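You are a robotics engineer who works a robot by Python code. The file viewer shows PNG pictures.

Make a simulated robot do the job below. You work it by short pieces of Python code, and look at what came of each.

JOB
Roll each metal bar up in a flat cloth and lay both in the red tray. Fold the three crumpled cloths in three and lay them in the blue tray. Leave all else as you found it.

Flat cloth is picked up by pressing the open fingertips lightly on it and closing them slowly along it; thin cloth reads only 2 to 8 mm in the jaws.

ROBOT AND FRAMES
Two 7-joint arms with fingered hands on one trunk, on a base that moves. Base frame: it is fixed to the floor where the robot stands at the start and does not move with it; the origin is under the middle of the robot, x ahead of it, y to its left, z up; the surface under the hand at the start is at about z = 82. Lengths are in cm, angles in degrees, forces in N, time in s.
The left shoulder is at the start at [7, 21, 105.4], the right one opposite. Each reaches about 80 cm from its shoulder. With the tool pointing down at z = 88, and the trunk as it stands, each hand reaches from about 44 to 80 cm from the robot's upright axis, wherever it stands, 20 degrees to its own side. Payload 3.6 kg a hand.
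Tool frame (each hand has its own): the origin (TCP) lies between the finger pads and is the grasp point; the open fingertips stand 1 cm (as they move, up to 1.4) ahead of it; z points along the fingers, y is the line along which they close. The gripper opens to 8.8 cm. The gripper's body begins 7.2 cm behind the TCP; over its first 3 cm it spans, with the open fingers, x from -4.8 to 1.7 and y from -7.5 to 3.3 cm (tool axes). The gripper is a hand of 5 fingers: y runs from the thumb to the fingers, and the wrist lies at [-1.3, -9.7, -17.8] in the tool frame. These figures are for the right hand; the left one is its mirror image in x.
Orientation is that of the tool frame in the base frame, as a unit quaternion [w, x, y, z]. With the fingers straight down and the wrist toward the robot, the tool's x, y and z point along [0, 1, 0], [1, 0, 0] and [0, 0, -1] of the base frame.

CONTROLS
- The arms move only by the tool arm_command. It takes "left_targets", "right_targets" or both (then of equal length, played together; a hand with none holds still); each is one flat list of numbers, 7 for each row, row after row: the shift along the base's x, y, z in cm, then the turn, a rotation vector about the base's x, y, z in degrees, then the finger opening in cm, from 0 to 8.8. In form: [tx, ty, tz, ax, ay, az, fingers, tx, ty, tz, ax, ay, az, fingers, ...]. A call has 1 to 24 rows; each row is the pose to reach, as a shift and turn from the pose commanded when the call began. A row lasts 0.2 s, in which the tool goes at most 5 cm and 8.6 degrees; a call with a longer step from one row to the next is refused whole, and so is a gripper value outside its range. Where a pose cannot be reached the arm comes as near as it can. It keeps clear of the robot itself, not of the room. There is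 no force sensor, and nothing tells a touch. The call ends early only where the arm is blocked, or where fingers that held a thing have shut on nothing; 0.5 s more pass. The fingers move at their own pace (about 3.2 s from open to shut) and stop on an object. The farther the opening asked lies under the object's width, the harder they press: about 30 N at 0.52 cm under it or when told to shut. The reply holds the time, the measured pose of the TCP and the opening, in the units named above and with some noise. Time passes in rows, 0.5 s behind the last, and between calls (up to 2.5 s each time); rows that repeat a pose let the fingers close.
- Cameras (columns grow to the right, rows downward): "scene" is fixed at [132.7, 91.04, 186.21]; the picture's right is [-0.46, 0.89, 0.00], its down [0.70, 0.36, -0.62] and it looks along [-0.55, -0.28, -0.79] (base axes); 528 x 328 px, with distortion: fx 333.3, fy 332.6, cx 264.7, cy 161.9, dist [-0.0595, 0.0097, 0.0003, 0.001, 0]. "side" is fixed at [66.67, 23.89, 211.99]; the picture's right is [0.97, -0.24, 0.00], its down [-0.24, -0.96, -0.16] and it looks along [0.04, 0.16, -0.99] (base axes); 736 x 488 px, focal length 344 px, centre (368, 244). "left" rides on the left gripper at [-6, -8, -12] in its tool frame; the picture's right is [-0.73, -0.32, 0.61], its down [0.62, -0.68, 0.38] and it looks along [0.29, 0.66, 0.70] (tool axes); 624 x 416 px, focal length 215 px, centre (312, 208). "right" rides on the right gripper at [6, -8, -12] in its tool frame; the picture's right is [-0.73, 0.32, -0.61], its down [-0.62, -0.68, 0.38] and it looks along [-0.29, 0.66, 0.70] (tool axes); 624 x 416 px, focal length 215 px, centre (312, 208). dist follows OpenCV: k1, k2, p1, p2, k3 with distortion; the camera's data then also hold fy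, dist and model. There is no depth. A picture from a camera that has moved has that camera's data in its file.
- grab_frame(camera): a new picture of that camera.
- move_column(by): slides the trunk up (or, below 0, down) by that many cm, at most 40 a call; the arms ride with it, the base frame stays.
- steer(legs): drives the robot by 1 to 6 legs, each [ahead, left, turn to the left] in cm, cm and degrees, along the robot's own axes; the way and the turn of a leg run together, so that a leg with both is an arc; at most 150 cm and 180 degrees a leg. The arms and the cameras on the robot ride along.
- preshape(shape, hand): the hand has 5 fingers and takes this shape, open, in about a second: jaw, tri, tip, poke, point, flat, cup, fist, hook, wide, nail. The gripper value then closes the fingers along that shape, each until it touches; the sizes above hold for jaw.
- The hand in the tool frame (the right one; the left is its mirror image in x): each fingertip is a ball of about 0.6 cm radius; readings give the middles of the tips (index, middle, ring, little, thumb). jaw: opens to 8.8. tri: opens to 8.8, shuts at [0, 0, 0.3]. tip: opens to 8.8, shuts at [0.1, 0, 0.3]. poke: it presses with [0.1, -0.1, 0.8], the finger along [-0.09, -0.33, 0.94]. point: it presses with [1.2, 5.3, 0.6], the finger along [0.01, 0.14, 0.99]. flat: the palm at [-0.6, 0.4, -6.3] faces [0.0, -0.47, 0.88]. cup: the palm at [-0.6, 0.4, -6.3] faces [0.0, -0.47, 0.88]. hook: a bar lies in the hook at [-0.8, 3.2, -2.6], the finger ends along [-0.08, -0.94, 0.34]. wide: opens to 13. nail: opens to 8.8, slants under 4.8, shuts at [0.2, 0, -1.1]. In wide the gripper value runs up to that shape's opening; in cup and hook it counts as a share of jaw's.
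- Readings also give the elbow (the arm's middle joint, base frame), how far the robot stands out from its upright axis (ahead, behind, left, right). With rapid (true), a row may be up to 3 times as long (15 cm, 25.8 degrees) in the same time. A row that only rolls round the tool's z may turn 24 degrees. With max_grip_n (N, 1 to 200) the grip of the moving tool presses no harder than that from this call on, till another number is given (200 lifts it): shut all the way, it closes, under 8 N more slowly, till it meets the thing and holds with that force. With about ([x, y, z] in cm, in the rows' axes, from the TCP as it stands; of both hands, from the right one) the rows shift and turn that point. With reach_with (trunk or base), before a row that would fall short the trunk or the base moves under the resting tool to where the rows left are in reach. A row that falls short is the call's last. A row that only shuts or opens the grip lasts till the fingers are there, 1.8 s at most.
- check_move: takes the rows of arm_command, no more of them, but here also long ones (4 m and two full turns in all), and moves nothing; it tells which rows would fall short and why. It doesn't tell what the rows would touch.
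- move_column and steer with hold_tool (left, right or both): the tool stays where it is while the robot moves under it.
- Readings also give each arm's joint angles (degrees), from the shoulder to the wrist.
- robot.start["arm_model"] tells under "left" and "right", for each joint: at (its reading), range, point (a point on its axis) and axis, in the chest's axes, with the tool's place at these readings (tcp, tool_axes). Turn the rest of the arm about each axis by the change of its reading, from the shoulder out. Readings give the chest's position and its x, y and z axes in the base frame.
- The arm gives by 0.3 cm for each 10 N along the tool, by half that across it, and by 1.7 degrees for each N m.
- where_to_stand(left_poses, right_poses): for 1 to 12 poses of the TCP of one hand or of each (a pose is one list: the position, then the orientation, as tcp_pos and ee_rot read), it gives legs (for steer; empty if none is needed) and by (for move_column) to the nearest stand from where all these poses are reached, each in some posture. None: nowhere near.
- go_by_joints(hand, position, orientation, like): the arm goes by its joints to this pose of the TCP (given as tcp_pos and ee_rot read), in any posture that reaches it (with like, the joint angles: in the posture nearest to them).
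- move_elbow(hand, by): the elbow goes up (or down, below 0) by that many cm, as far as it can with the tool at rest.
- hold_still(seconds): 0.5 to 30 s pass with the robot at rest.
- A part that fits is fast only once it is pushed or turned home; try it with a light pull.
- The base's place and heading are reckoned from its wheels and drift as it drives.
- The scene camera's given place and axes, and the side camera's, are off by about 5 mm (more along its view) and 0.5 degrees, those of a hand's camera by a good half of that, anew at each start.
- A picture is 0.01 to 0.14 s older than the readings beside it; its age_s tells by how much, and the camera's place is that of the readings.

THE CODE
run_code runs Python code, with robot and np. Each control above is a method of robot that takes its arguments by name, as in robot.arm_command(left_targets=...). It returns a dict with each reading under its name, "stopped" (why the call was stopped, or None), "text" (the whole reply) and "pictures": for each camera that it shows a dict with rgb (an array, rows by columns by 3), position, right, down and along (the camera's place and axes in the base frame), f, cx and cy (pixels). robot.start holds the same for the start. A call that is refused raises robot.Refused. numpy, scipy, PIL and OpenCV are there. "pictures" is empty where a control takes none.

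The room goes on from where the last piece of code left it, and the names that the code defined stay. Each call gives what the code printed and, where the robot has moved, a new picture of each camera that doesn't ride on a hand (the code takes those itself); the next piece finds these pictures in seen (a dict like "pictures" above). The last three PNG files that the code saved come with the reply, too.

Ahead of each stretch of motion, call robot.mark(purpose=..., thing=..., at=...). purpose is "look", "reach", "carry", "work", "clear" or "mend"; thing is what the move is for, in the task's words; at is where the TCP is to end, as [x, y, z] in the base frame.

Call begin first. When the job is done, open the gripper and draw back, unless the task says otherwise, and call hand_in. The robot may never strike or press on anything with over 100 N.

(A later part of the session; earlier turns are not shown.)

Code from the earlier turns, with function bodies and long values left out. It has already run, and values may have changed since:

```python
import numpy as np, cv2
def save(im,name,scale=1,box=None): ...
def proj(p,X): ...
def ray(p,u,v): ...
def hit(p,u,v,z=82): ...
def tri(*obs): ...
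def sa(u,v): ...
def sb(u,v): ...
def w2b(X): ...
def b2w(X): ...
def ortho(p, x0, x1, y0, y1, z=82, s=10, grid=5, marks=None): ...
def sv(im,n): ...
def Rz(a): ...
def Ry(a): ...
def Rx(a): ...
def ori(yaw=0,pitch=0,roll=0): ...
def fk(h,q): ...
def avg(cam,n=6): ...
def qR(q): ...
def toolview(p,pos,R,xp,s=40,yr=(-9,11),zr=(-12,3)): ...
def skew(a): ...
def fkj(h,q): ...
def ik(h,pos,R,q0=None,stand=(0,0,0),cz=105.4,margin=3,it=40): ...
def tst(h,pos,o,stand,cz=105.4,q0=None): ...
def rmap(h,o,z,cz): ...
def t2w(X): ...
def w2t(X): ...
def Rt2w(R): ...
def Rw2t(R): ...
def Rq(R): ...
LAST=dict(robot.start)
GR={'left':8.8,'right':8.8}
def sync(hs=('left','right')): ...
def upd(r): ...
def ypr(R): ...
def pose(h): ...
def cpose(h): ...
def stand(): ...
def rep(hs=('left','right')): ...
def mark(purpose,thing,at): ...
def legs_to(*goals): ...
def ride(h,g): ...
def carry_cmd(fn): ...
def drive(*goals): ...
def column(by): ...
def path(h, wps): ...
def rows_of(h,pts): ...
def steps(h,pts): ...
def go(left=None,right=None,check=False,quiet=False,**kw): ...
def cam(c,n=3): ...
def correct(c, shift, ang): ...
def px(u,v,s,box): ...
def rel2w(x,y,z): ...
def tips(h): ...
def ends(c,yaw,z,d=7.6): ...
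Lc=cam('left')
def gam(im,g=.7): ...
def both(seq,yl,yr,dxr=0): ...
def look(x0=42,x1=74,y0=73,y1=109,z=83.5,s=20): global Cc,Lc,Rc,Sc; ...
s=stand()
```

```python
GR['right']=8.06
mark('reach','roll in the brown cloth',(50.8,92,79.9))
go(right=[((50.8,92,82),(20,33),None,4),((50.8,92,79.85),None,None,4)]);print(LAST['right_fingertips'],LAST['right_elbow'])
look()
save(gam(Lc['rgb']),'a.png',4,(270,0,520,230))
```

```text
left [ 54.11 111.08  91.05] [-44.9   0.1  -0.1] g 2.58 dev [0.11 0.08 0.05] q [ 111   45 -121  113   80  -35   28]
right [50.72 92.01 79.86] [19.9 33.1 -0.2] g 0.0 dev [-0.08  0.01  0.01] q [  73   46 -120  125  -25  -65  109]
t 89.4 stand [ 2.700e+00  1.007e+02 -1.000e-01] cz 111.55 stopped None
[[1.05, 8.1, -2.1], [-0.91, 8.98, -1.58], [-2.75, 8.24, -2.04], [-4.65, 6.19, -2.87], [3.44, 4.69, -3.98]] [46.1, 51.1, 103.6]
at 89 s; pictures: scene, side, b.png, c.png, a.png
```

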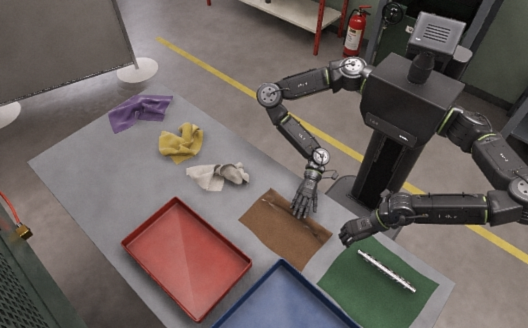

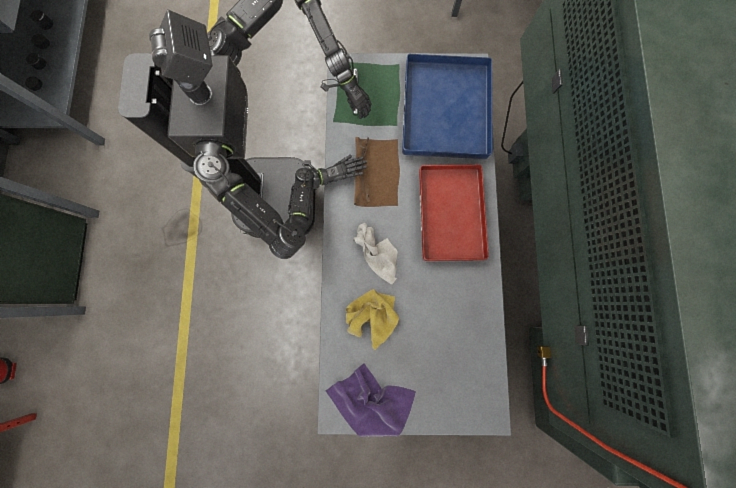

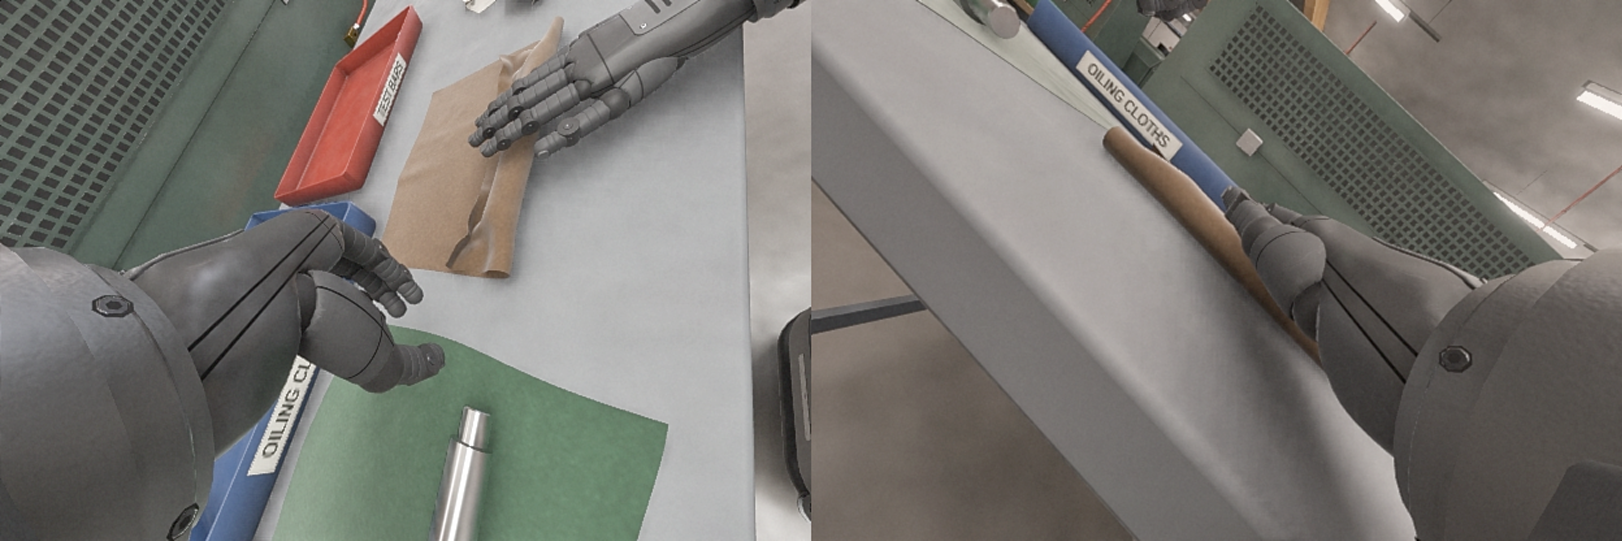

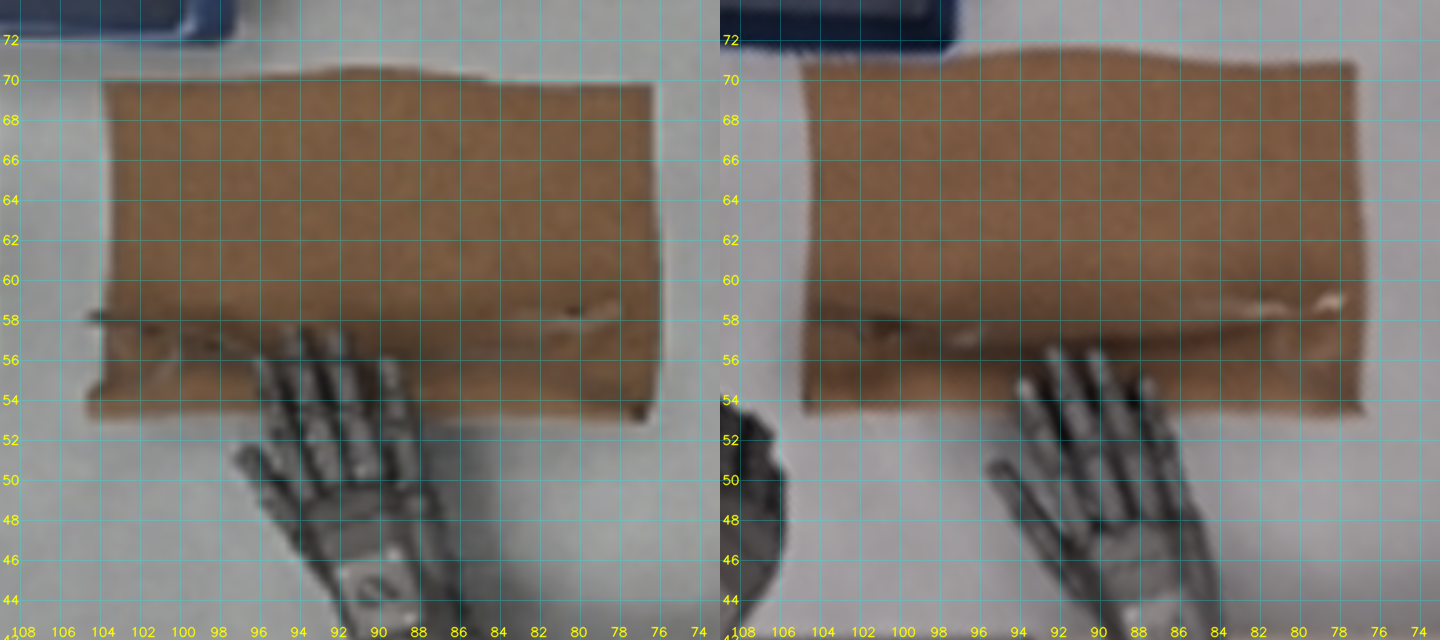

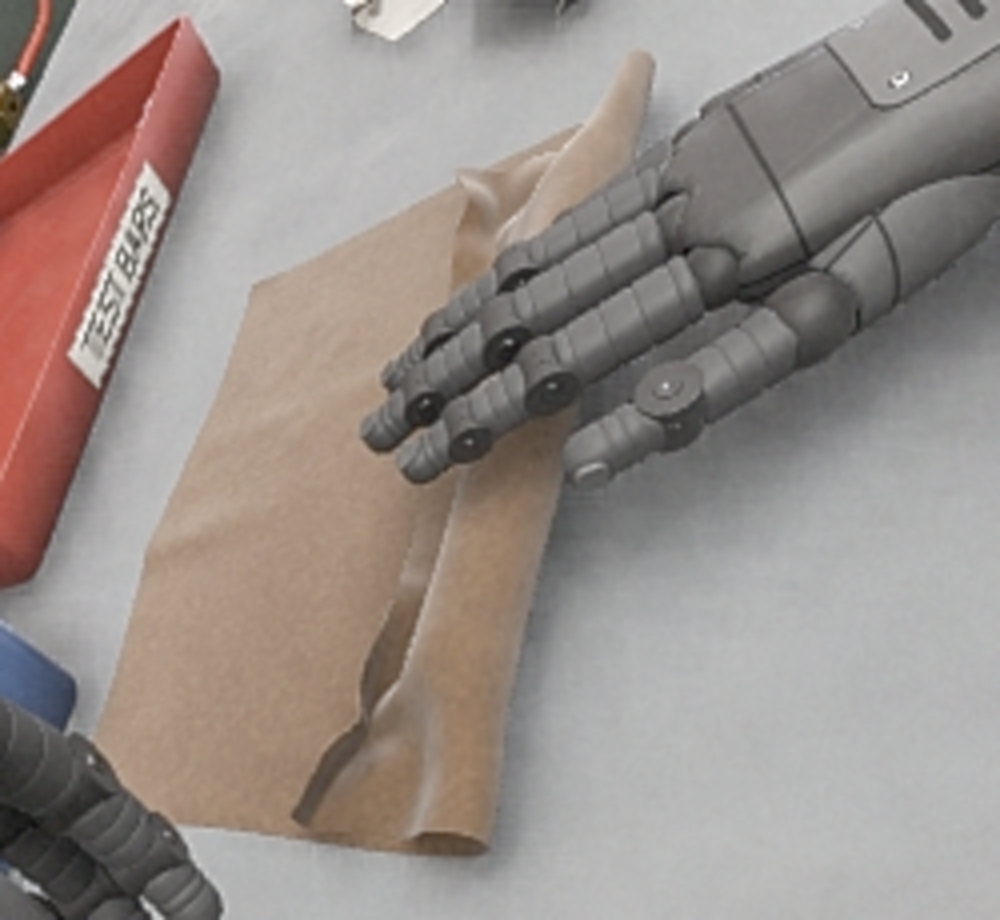

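```python
go(right=[((50.8,92,79.05),(20,32),None,3)]);print(LAST['right_fingertips'])
dz=(pose('right')[0]-cpose('right')[0])[2]
if 0.08<dz<0.6:
    mark('work','roll in the brown cloth',(57,92,79.1))
    go(right=[((57,92,79.05),None,None,10)]);print(LAST['right_fingertips'])
look()
save(gam(Lc['rgb']),'a.png',4,(270,0,520,230))
```

```text
left [ 54.11 111.08  91.05] [-44.9   0.1  -0.1] g 2.58 dev [0.11 0.08 0.05] q [ 111   45 -121  113   80  -35   28]
right [50.74 92.04 79.13] [19.9 31.9  0. ] g 0.0 dev [-0.06  0.04  0.08] q [  73   46 -120  124  -25  -64  109]
t 90.4 stand [ 2.700e+00  1.007e+02 -1.000e-01] cz 111.55 stopped None
[[1.05, 8.1, -2.1], [-0.91, 8.98, -1.58], [-2.75, 8.24, -2.04], [-4.58, 6.34, -2.97], [3.44, 4.69, -3.98]]
left [ 54.07 111.08  91.07] [-44.9   0.1  -0.1] g 2.58 dev [0.07 0.08 0.07] q [ 111   45 -121  113   80  -35   28]
right [56.89 92.   79.29] [19.9 32.3  0.2] g 0.0 dev [-0.11  0.    0.24] q [  75   43 -117  113  -21  -54  111]
t 93.0 stand [ 2.700e+00  1.007e+02 -1.000e-01] cz 111.64 stopped None
[[1.05, 8.1, -2.1], [-0.91, 8.98, -1.58], [-2.75, 8.24, -2.04], [-4.64, 6.3, -3.0], [3.51, 4.74, -4.01]]
at 93 s; pictures: scene, side, b.png, c.png, a.png
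```

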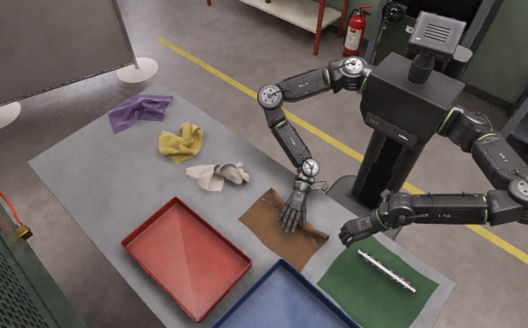

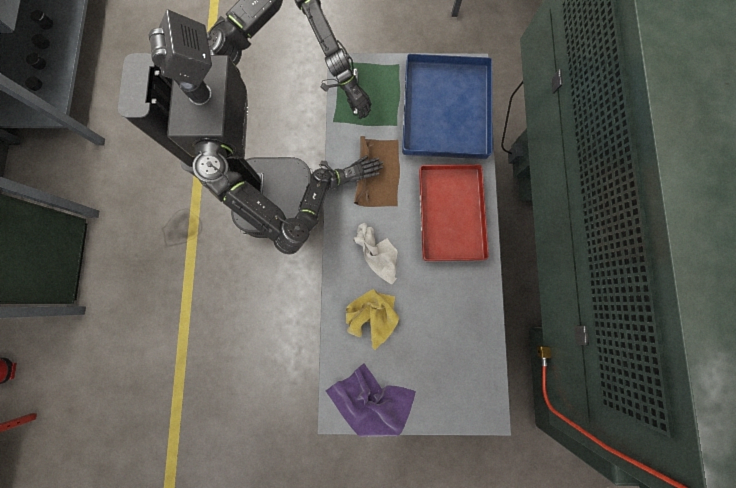

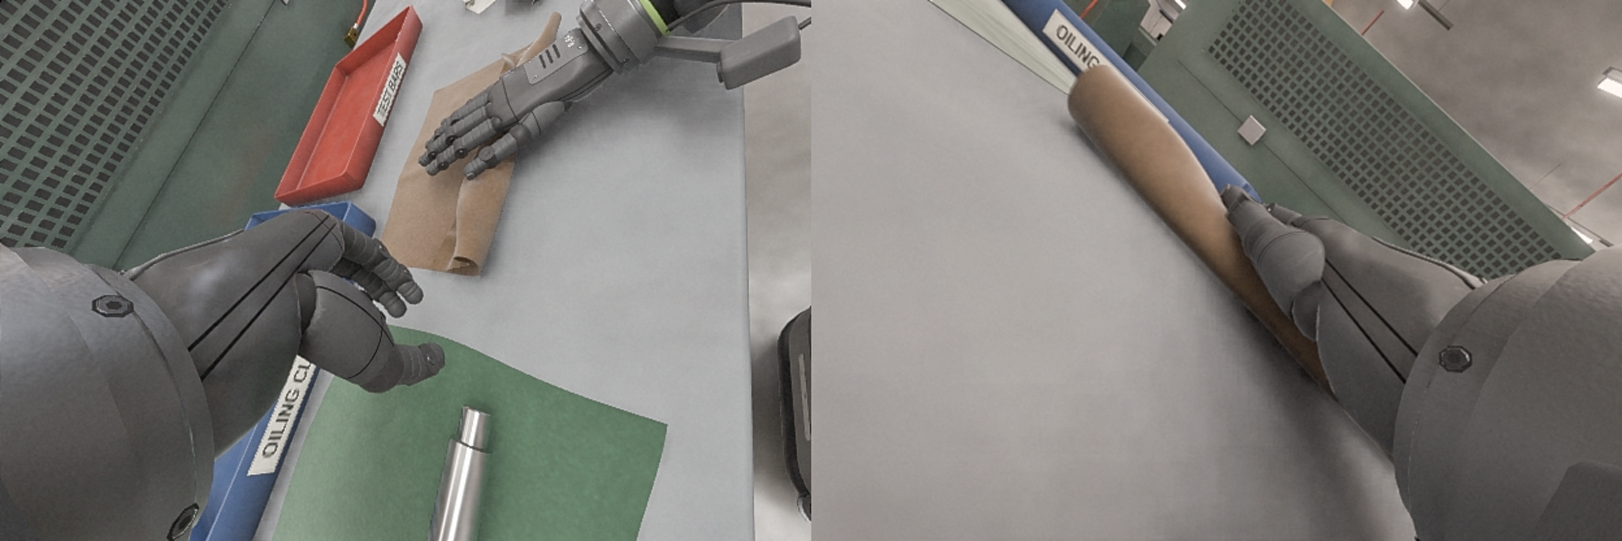

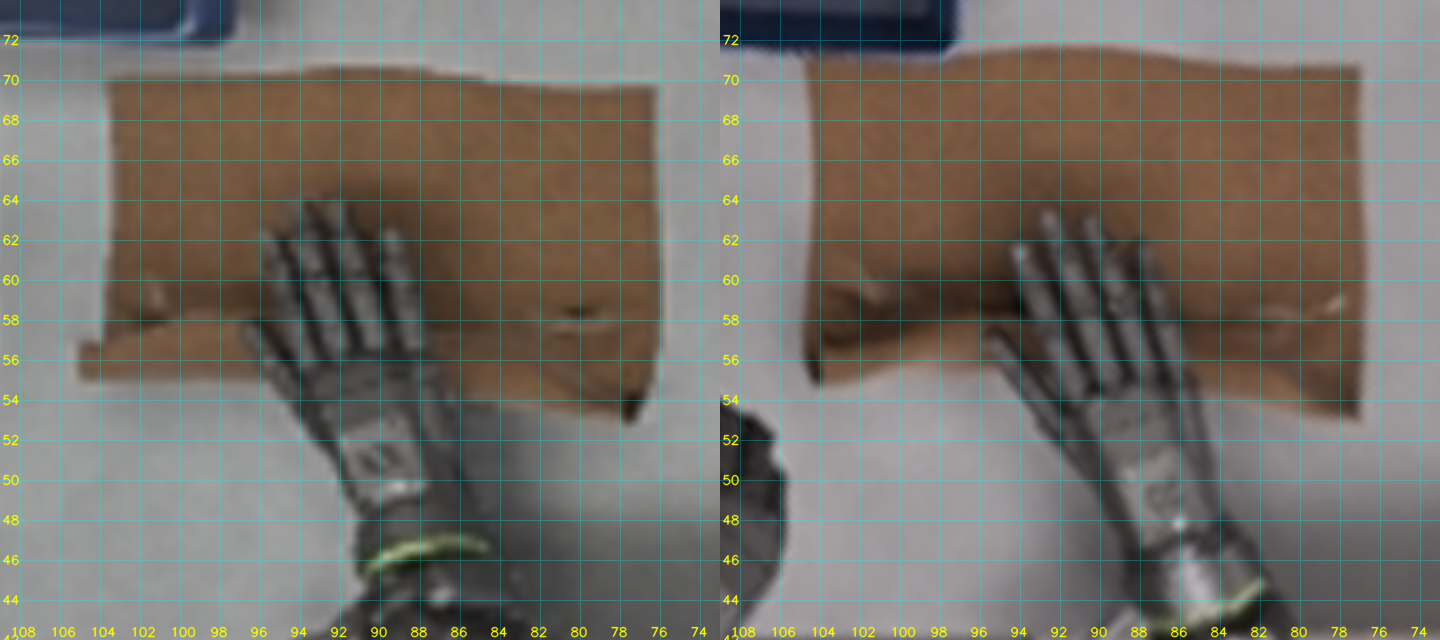

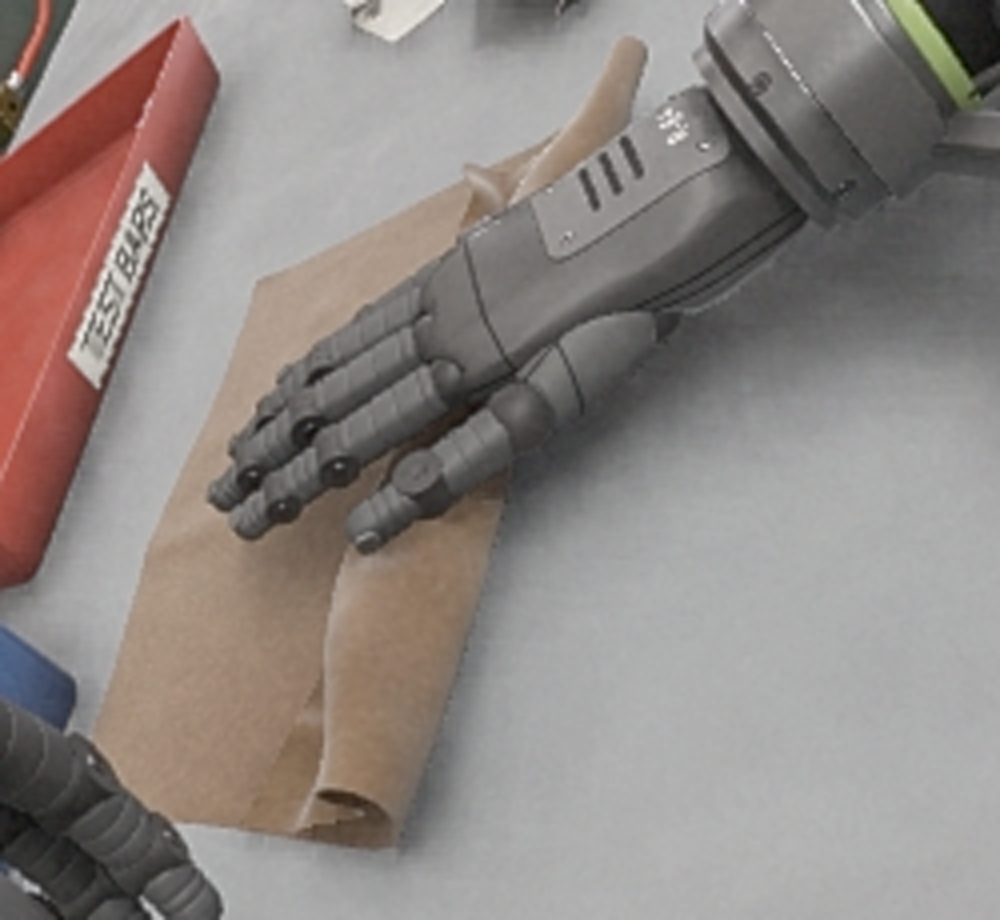

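```python
mark('reach','roll in the brown cloth',(51.8,93.8,78.8))
wr=[((56.5,91.5,81.2),None,None,2),((52,84.5,81.5),(20,32,3),None,4),((50.9,83.4,81),None,None,3)]
wl=[((54,110,91),(-43,3),None,2),((51.8,93.9,87),(-20,32,-3),None,8)]
r=go(left=wl+[((51.8,93.9,78.8),None,None,3),((68,93.9,79),None,None,5)],right=wr+[((50.9,83.4,78.8),None,None,4),((68,83.4,79),None,None,5)],check=True)
if 'every row is in reach' in r['text']:
    go(left=wl,right=wr,quiet=True)
    r=upd(robot.preshape(shape='flat',hand='left'));GR['left']=8.0
    go(left=[((51.8,93.9,81),None,None,5)]);print(LAST['left_fingertips'])
    look()
```

```text
left rows 18 max step 5.1 cm 4.7 deg
Traceback (most recent call last):
  File "code37", line 5, in <module>
    r=go(left=wl+[((51.8,93.9,78.8),None,None,3),((68,93.9,79),None,None,5)],right=wr+[((50.9,83.4,78.8),None,None,4),((68,83.4,79),None,None,5)],check=True)
  File "code9", line 73, in go
    if not kw.get('rapid'): assert a<=5 and b<=8.6,(h,a,b)
                                   ^^^^^^^^^^^^^^^
AssertionError: ('left', np.float64(5.05534223569483), np.float64(4.680817053432253))
at 93 s; pictures: none, as the robot has not moved
```

```python
r=go(left=wl+[((51.8,93.9,78.8),None,None,4),((68,93.9,79),None,None,7)],right=wr+[((50.9,83.4,78.8),None,None,5),((68,83.4,79),None,None,7)],check=True)
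if 'every row is in reach' in r['text']:
    go(left=wl,right=wr,quiet=True)
    r=upd(robot.preshape(shape='flat',hand='left'));GR['left']=8.0
    go(left=[((51.8,93.9,81),None,None,5)]);print(LAST['left_fingertips'])
    look()
```

```text
left rows 21 max step 3.7 cm 4.7 deg
right rows 21 max step 3.8 cm 0.8 deg
every row is in reach
left fingertips at the last pose, as now bent (base frame): [[90.5, 75.1, 79.7], [91.3, 76.2, 79.7], [92.0, 77.5, 79.9], [92.4, 78.8, 80.8], [88.0, 77.2, 77.8]]
right fingertips at the last pose, as now bent (base frame): [[92.4, 67.5, 85.1], [93.6, 65.7, 85.0], [93.0, 63.9, 84.9], [91.1, 61.7, 84.9], [88.3, 69.6, 85.1]]
left [51.87 93.9  80.98] [-20.1  32.1  -3. ] g 8.06 dev [ 0.07 -0.   -0.02] q [  68   20 -109  112  -12  -73  104]
right [50.8  83.38 81.04] [19.8 32.1  2.9] g 0.0 dev [-0.1  -0.02  0.04] q [  77   64 -122  127  -32  -48  114]
t 98.5 stand [ 2.700e+00  1.007e+02 -1.000e-01] cz 111.66 stopped None
[[-1.01, 8.15, -2.17], [0.94, 8.97, -1.62], [2.72, 8.28, -2.02], [4.64, 6.34, -3.0], [-3.38, 4.66, -3.89]]
at 99 s; pictures: scene, side, b.png, c.png
```

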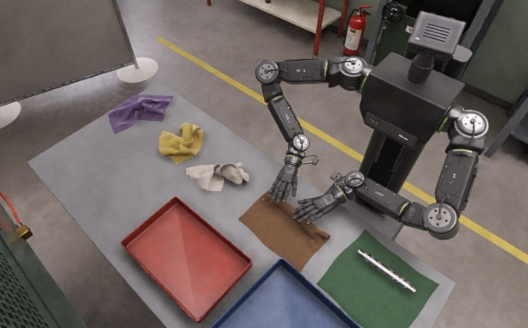

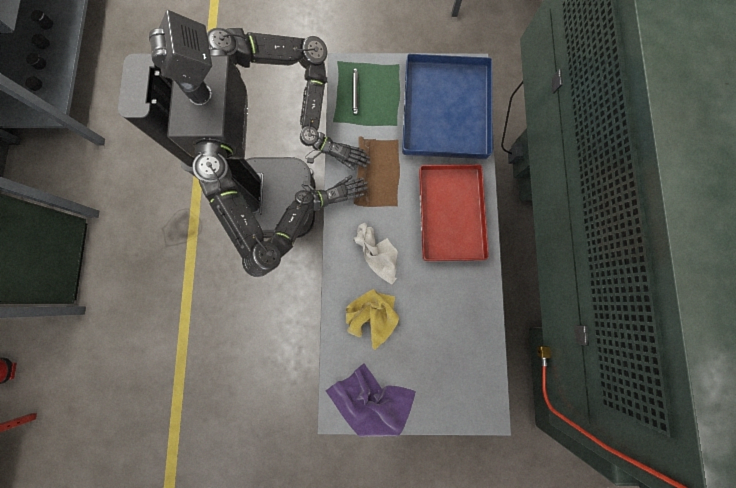

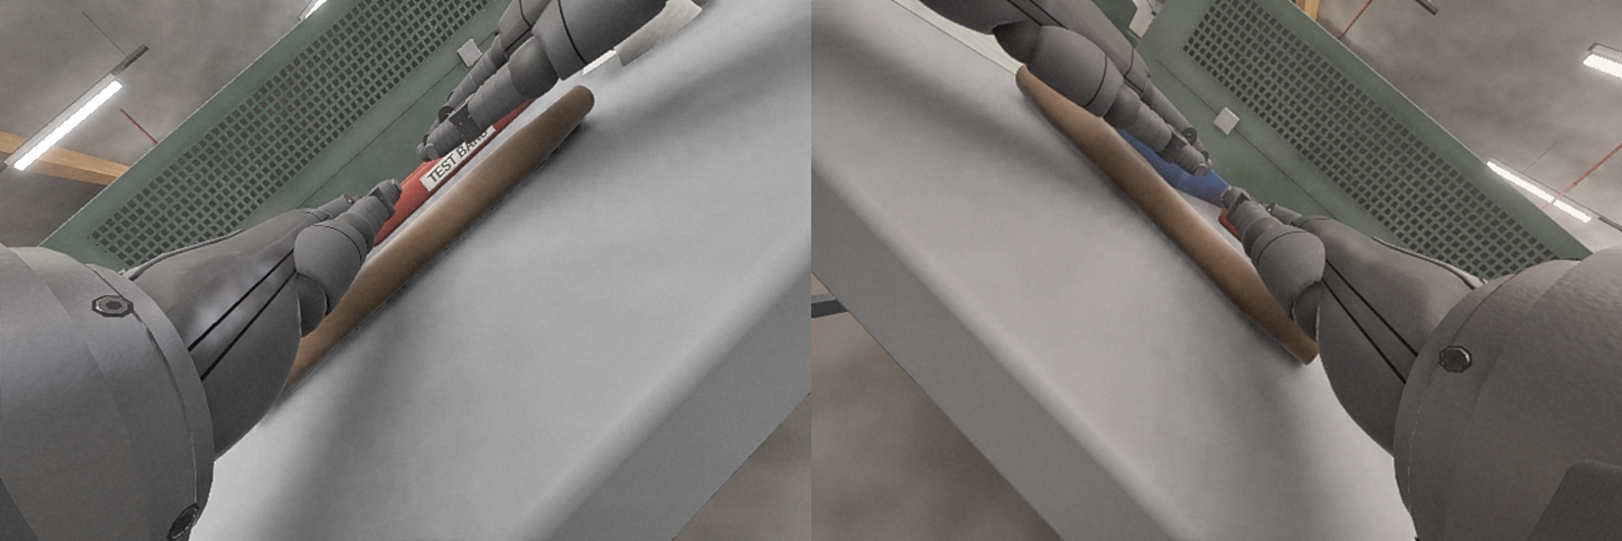

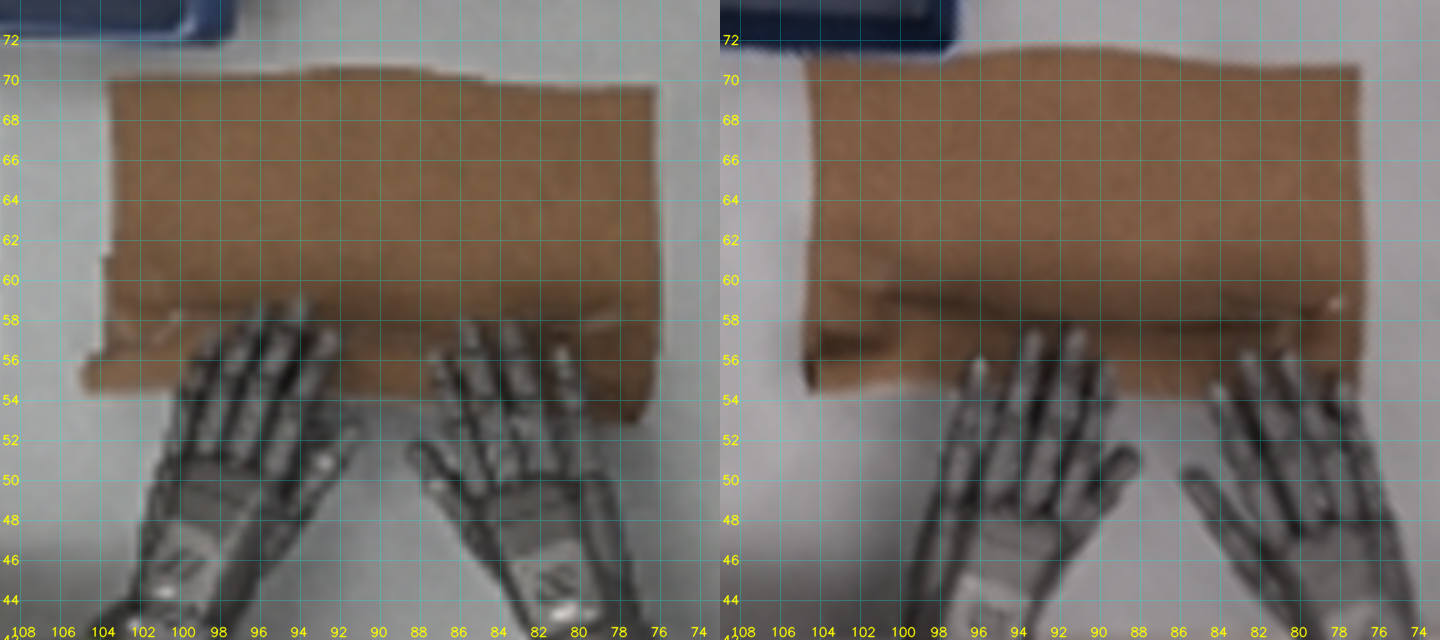

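```python
go(left=[((51.8,93.9,78.7),None,None,5)],right=[((51.3,83.4,78.7),None,None,5)]);print(LAST['left_fingertips'],LAST['right_fingertips'])
mark('work','roll in the brown cloth',(59.5,93.9,78.8))
go(left=[((59.5,93.9,78.8),None,None,12)],right=[((59.5,83.4,78.8),None,None,12)]);print(LAST['left_fingertips'],LAST['right_fingertips'])
look()
```

```text
left [51.87 93.92 78.84] [-20.1  32.4  -2.9] g 8.06 dev [0.07 0.02 0.14] q [  67   19 -111  109  -14  -72  106]
right [51.15 83.36 78.75] [19.9 32.2  3. ] g 0.0 dev [-0.15 -0.04  0.05] q [  73   62 -121  123  -35  -48  117]
t 100.1 stand [ 2.700e+00  1.007e+02 -1.000e-01] cz 111.48 stopped None
[[-1.01, 8.15, -2.17], [0.94, 8.97, -1.62], [2.72, 8.28, -2.02], [4.66, 6.45, -3.29], [-3.38, 4.66, -3.89]] [[1.05, 8.1, -2.1], [-0.91, 8.98, -1.58], [-2.75, 8.24, -2.04], [-4.57, 6.46, -3.15], [3.39, 4.64, -3.93]]
left [59.36 93.8  79.12] [-20.4  32.5  -3.3] g 8.06 dev [-0.14 -0.1   0.32] q [  70   17 -108   95  -11  -58  106]
right [59.3  83.45 79.1 ] [20.  32.3  3.1] g 0.0 dev [-0.2   0.05  0.3 ] q [  76   55 -117  107  -30  -38  121]
t 103.3 stand [ 2.700e+00  1.007e+02 -1.000e-01] cz 111.53 stopped None
[[-1.01, 8.15, -2.17], [0.94, 8.97, -1.62], [2.72, 8.28, -2.02], [4.64, 6.28, -3.02], [-3.53, 4.68, -3.92]] [[1.07, 8.13, -2.29], [-0.91, 8.98, -1.58], [-2.75, 8.24, -2.04], [-4.57, 6.46, -3.15], [3.39, 4.64, -3.93]]
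at 106 s; pictures: scene, side, b.png, c.png
```

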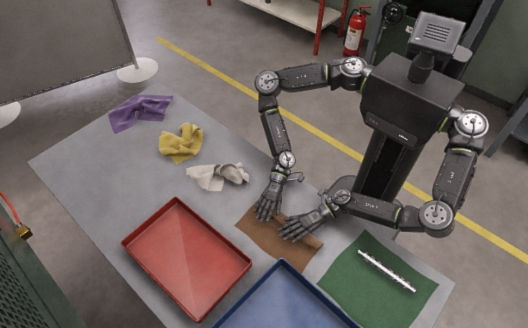

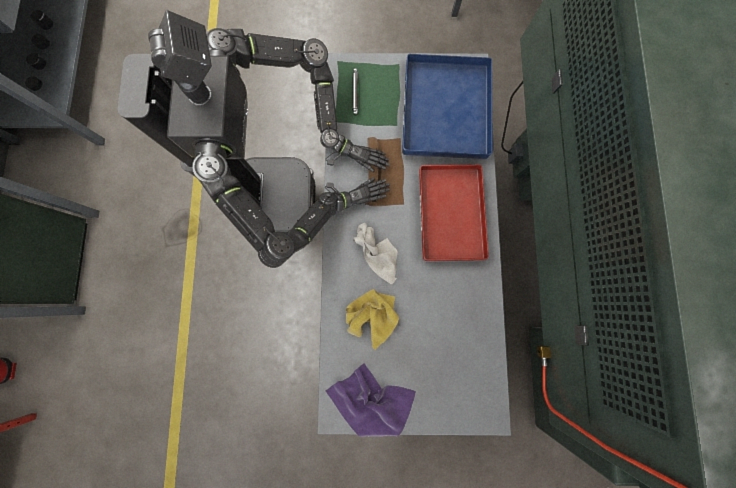

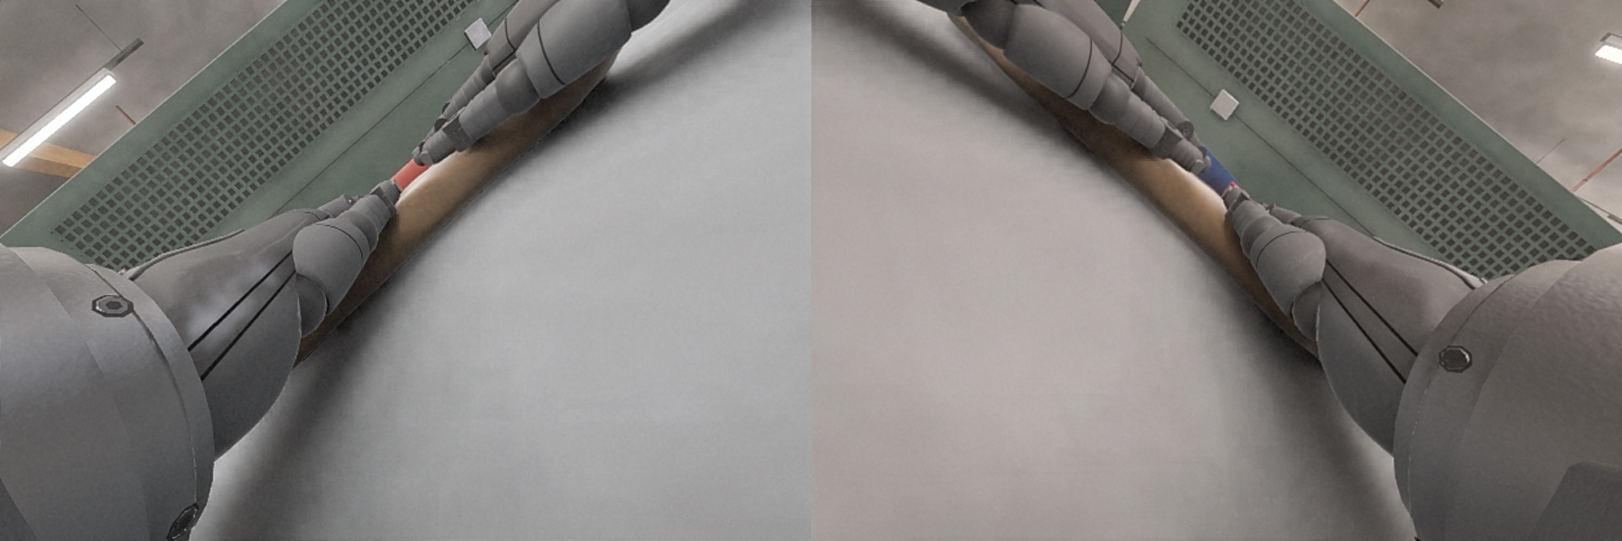

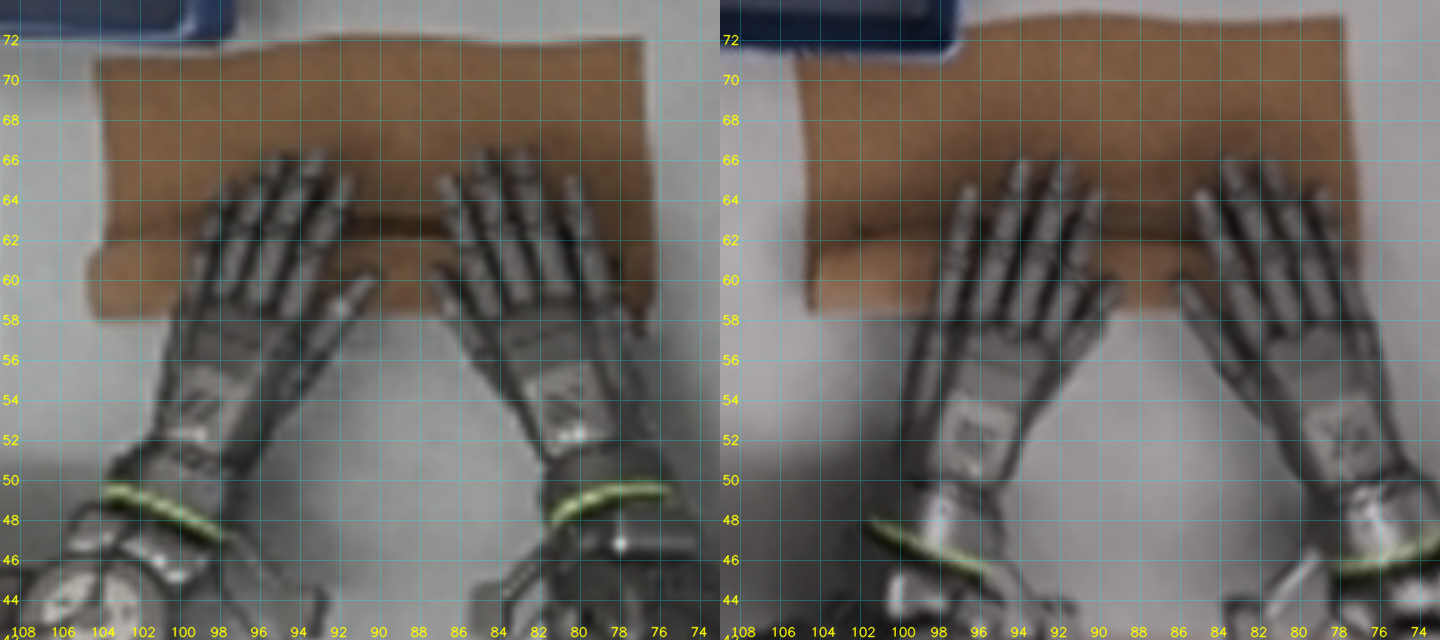

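```python
def enh(im,lo=2,hi=98):
    g=im.astype(float).mean(2);a,b=np.percentile(g,[lo,hi]);return np.clip((im.astype(float)-a)/(b-a)*255,0,255).astype(np.uint8)
Cc=cam('scene',12);Sc=cam('side',12)
ims=[ortho(c,54,76,74,108,z=83,s=24,grid=0)[...,0] for c in(Sc,Cc)]
sv(np.hstack([np.clip((i.astype(float)-50)*3,0,255).astype(np.uint8) for i in ims]),'a.png')
```

```text
at 112 s; pictures: a.png
```

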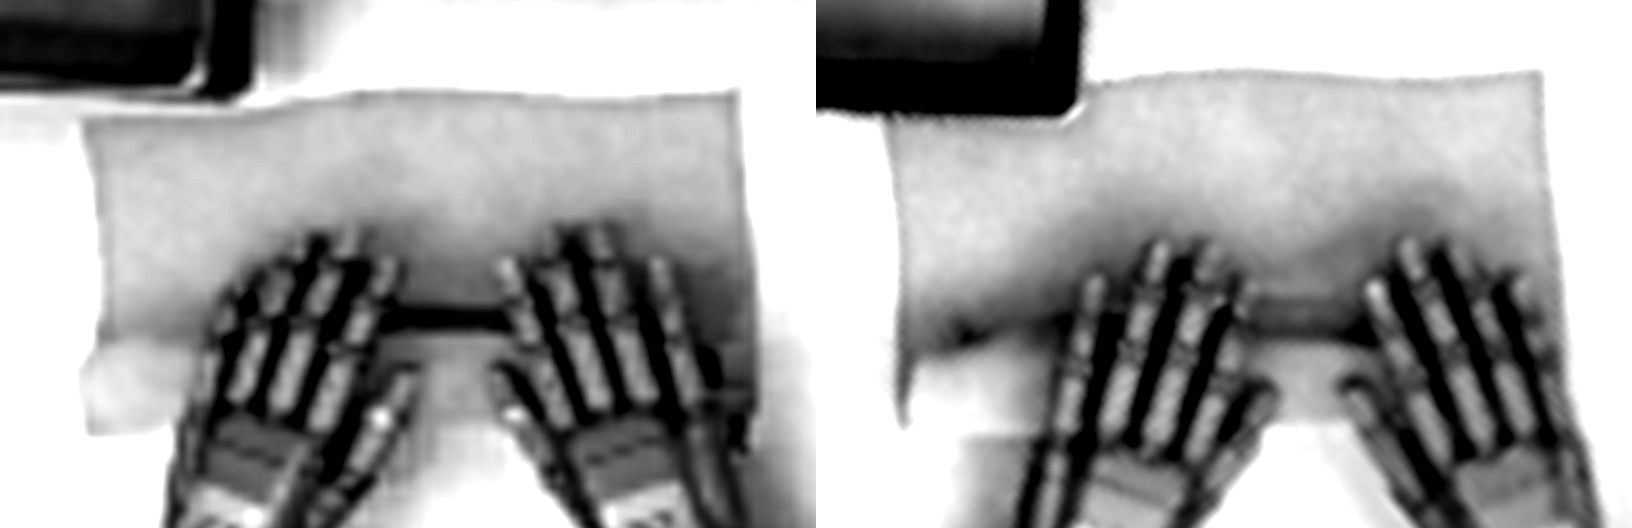

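```python
mark('work','roll in the brown cloth',(65.4,93.5,79))
go(left=[((65.4,93.5,78.95),None,None,9)],right=[((65.4,83.0,78.95),None,None,9)]);print(LAST['left_fingertips'],LAST['right_fingertips'])
look(48,78,73,109)
```

```text
left [65.29 93.45 79.13] [-20.3  32.3  -3.1] g 8.06 dev [-0.11 -0.05  0.18] q [  71   13 -106   80   -8  -48  105]
right [65.25 83.01 79.12] [19.9 32.1  2.8] g 0.0 dev [-0.15  0.01  0.17] q [  77   49 -114   94  -30  -30  124]
t 115.0 stand [ 2.700e+00  1.007e+02 -1.000e-01] cz 111.57 stopped None
[[-1.01, 8.15, -2.17], [0.94, 8.97, -1.62], [2.72, 8.28, -2.02], [4.64, 6.28, -3.02], [-3.22, 4.85, -4.03]] [[1.07, 8.13, -2.29], [-0.91, 8.98, -1.58], [-2.75, 8.24, -2.04], [-4.57, 6.46, -3.15], [3.01, 4.87, -4.06]]
at 115 s; pictures: scene, side, b.png, c.png
```

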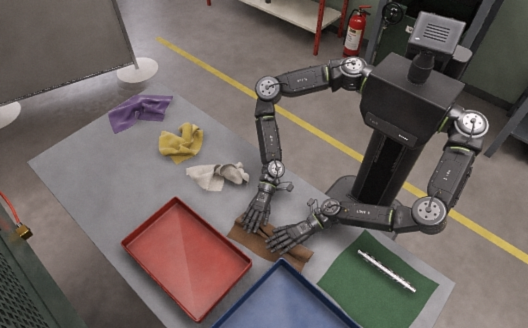

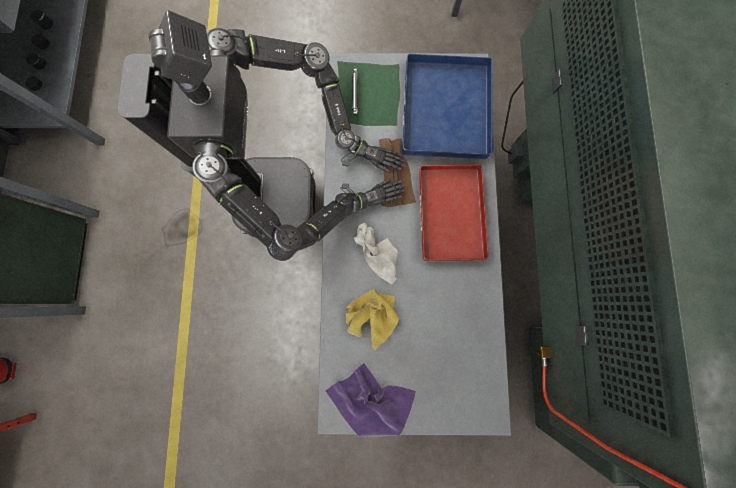

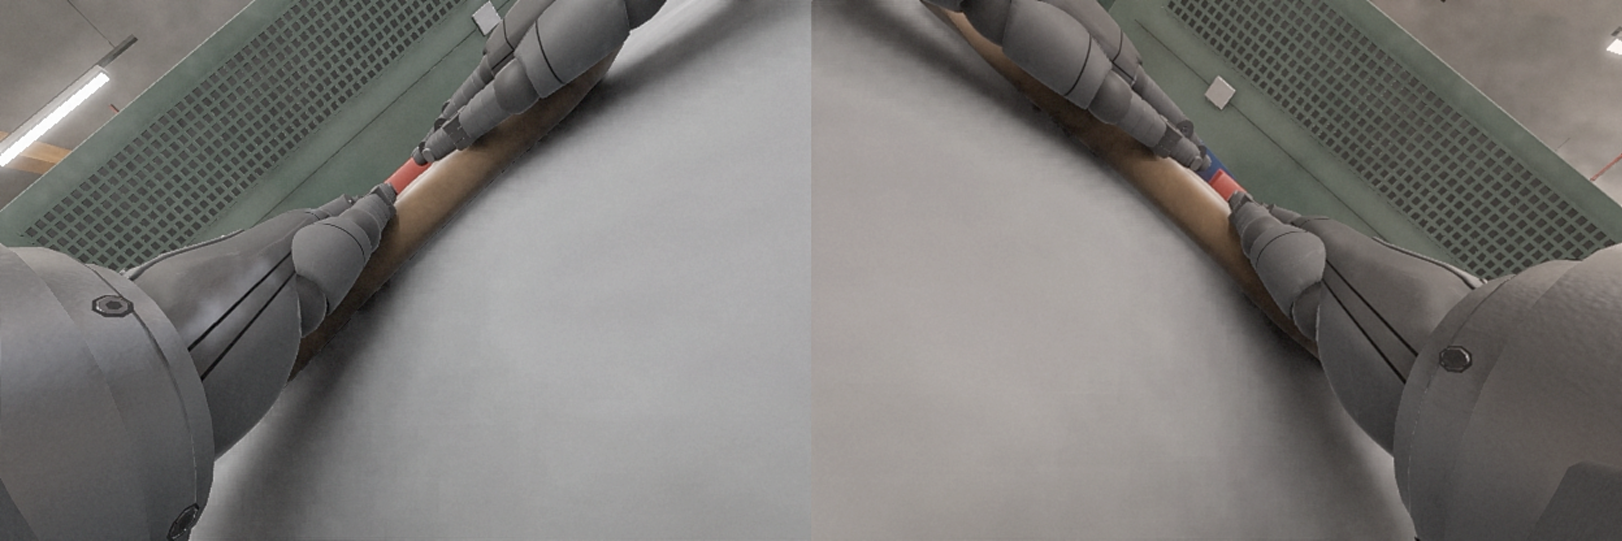

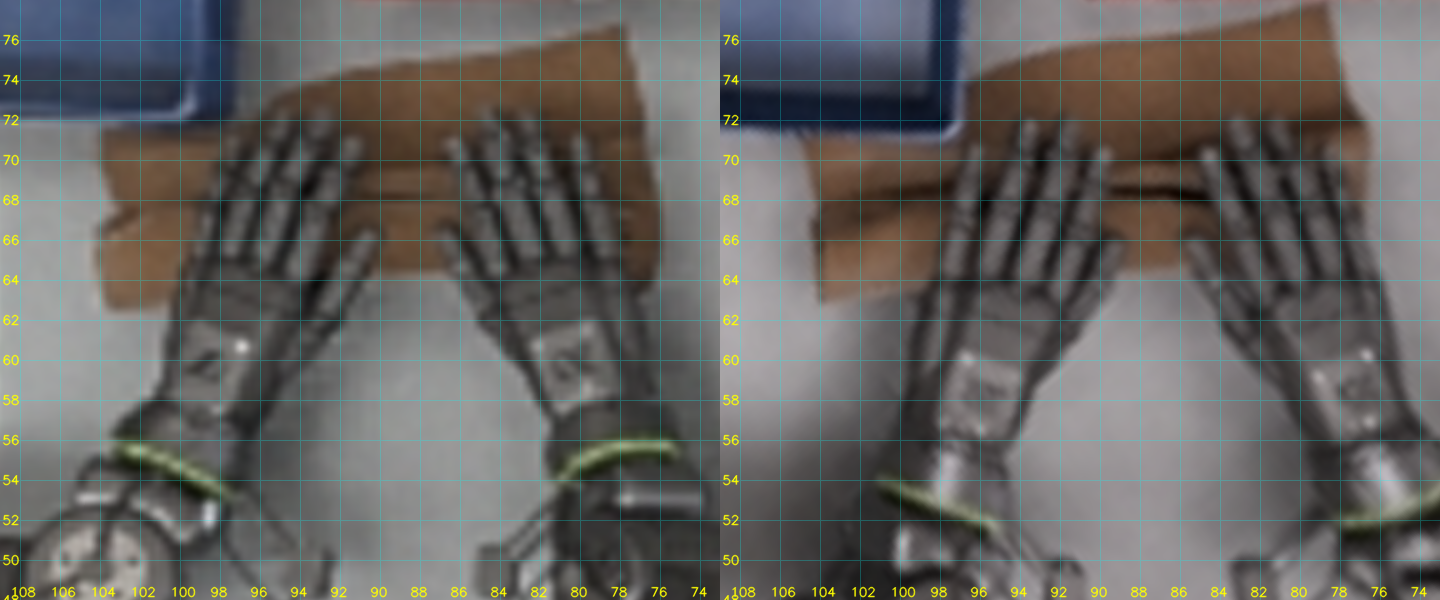

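```python
mark('mend','roll in the brown cloth',(66,98.3,84))
go(left=[((65.2,93.6,81.5),None,None,2),((64.5,98.5,89),(0,18,-6),None,6)],right=[((65.2,83,81.5),None,None,2),((64.5,82.7,89),(0,18,6),None,6)],quiet=True)
r=upd(robot.preshape(shape='jaw',hand='left'));r=upd(robot.preshape(shape='jaw',hand='right'));GR['left']=GR['right']=8.8;rep()
look(48,78,73,109)
```

```text
left [64.51 98.49 89.02] [ 0.1 18.  -6. ] g 8.56 dev [ 0.01 -0.01  0.02] q [  85   18 -100   94   28  -70   97]
right [64.47 82.65 89.04] [ 0.2 18.2  5.8] g 8.4 dev [-0.03 -0.05  0.04] q [ 103   46 -124  108   26  -47  101]
t 119.1 stand [ 2.700e+00  1.007e+02 -1.000e-01] cz 111.55 stopped None
at 119 s; pictures: scene, side, b.png, c.png
```

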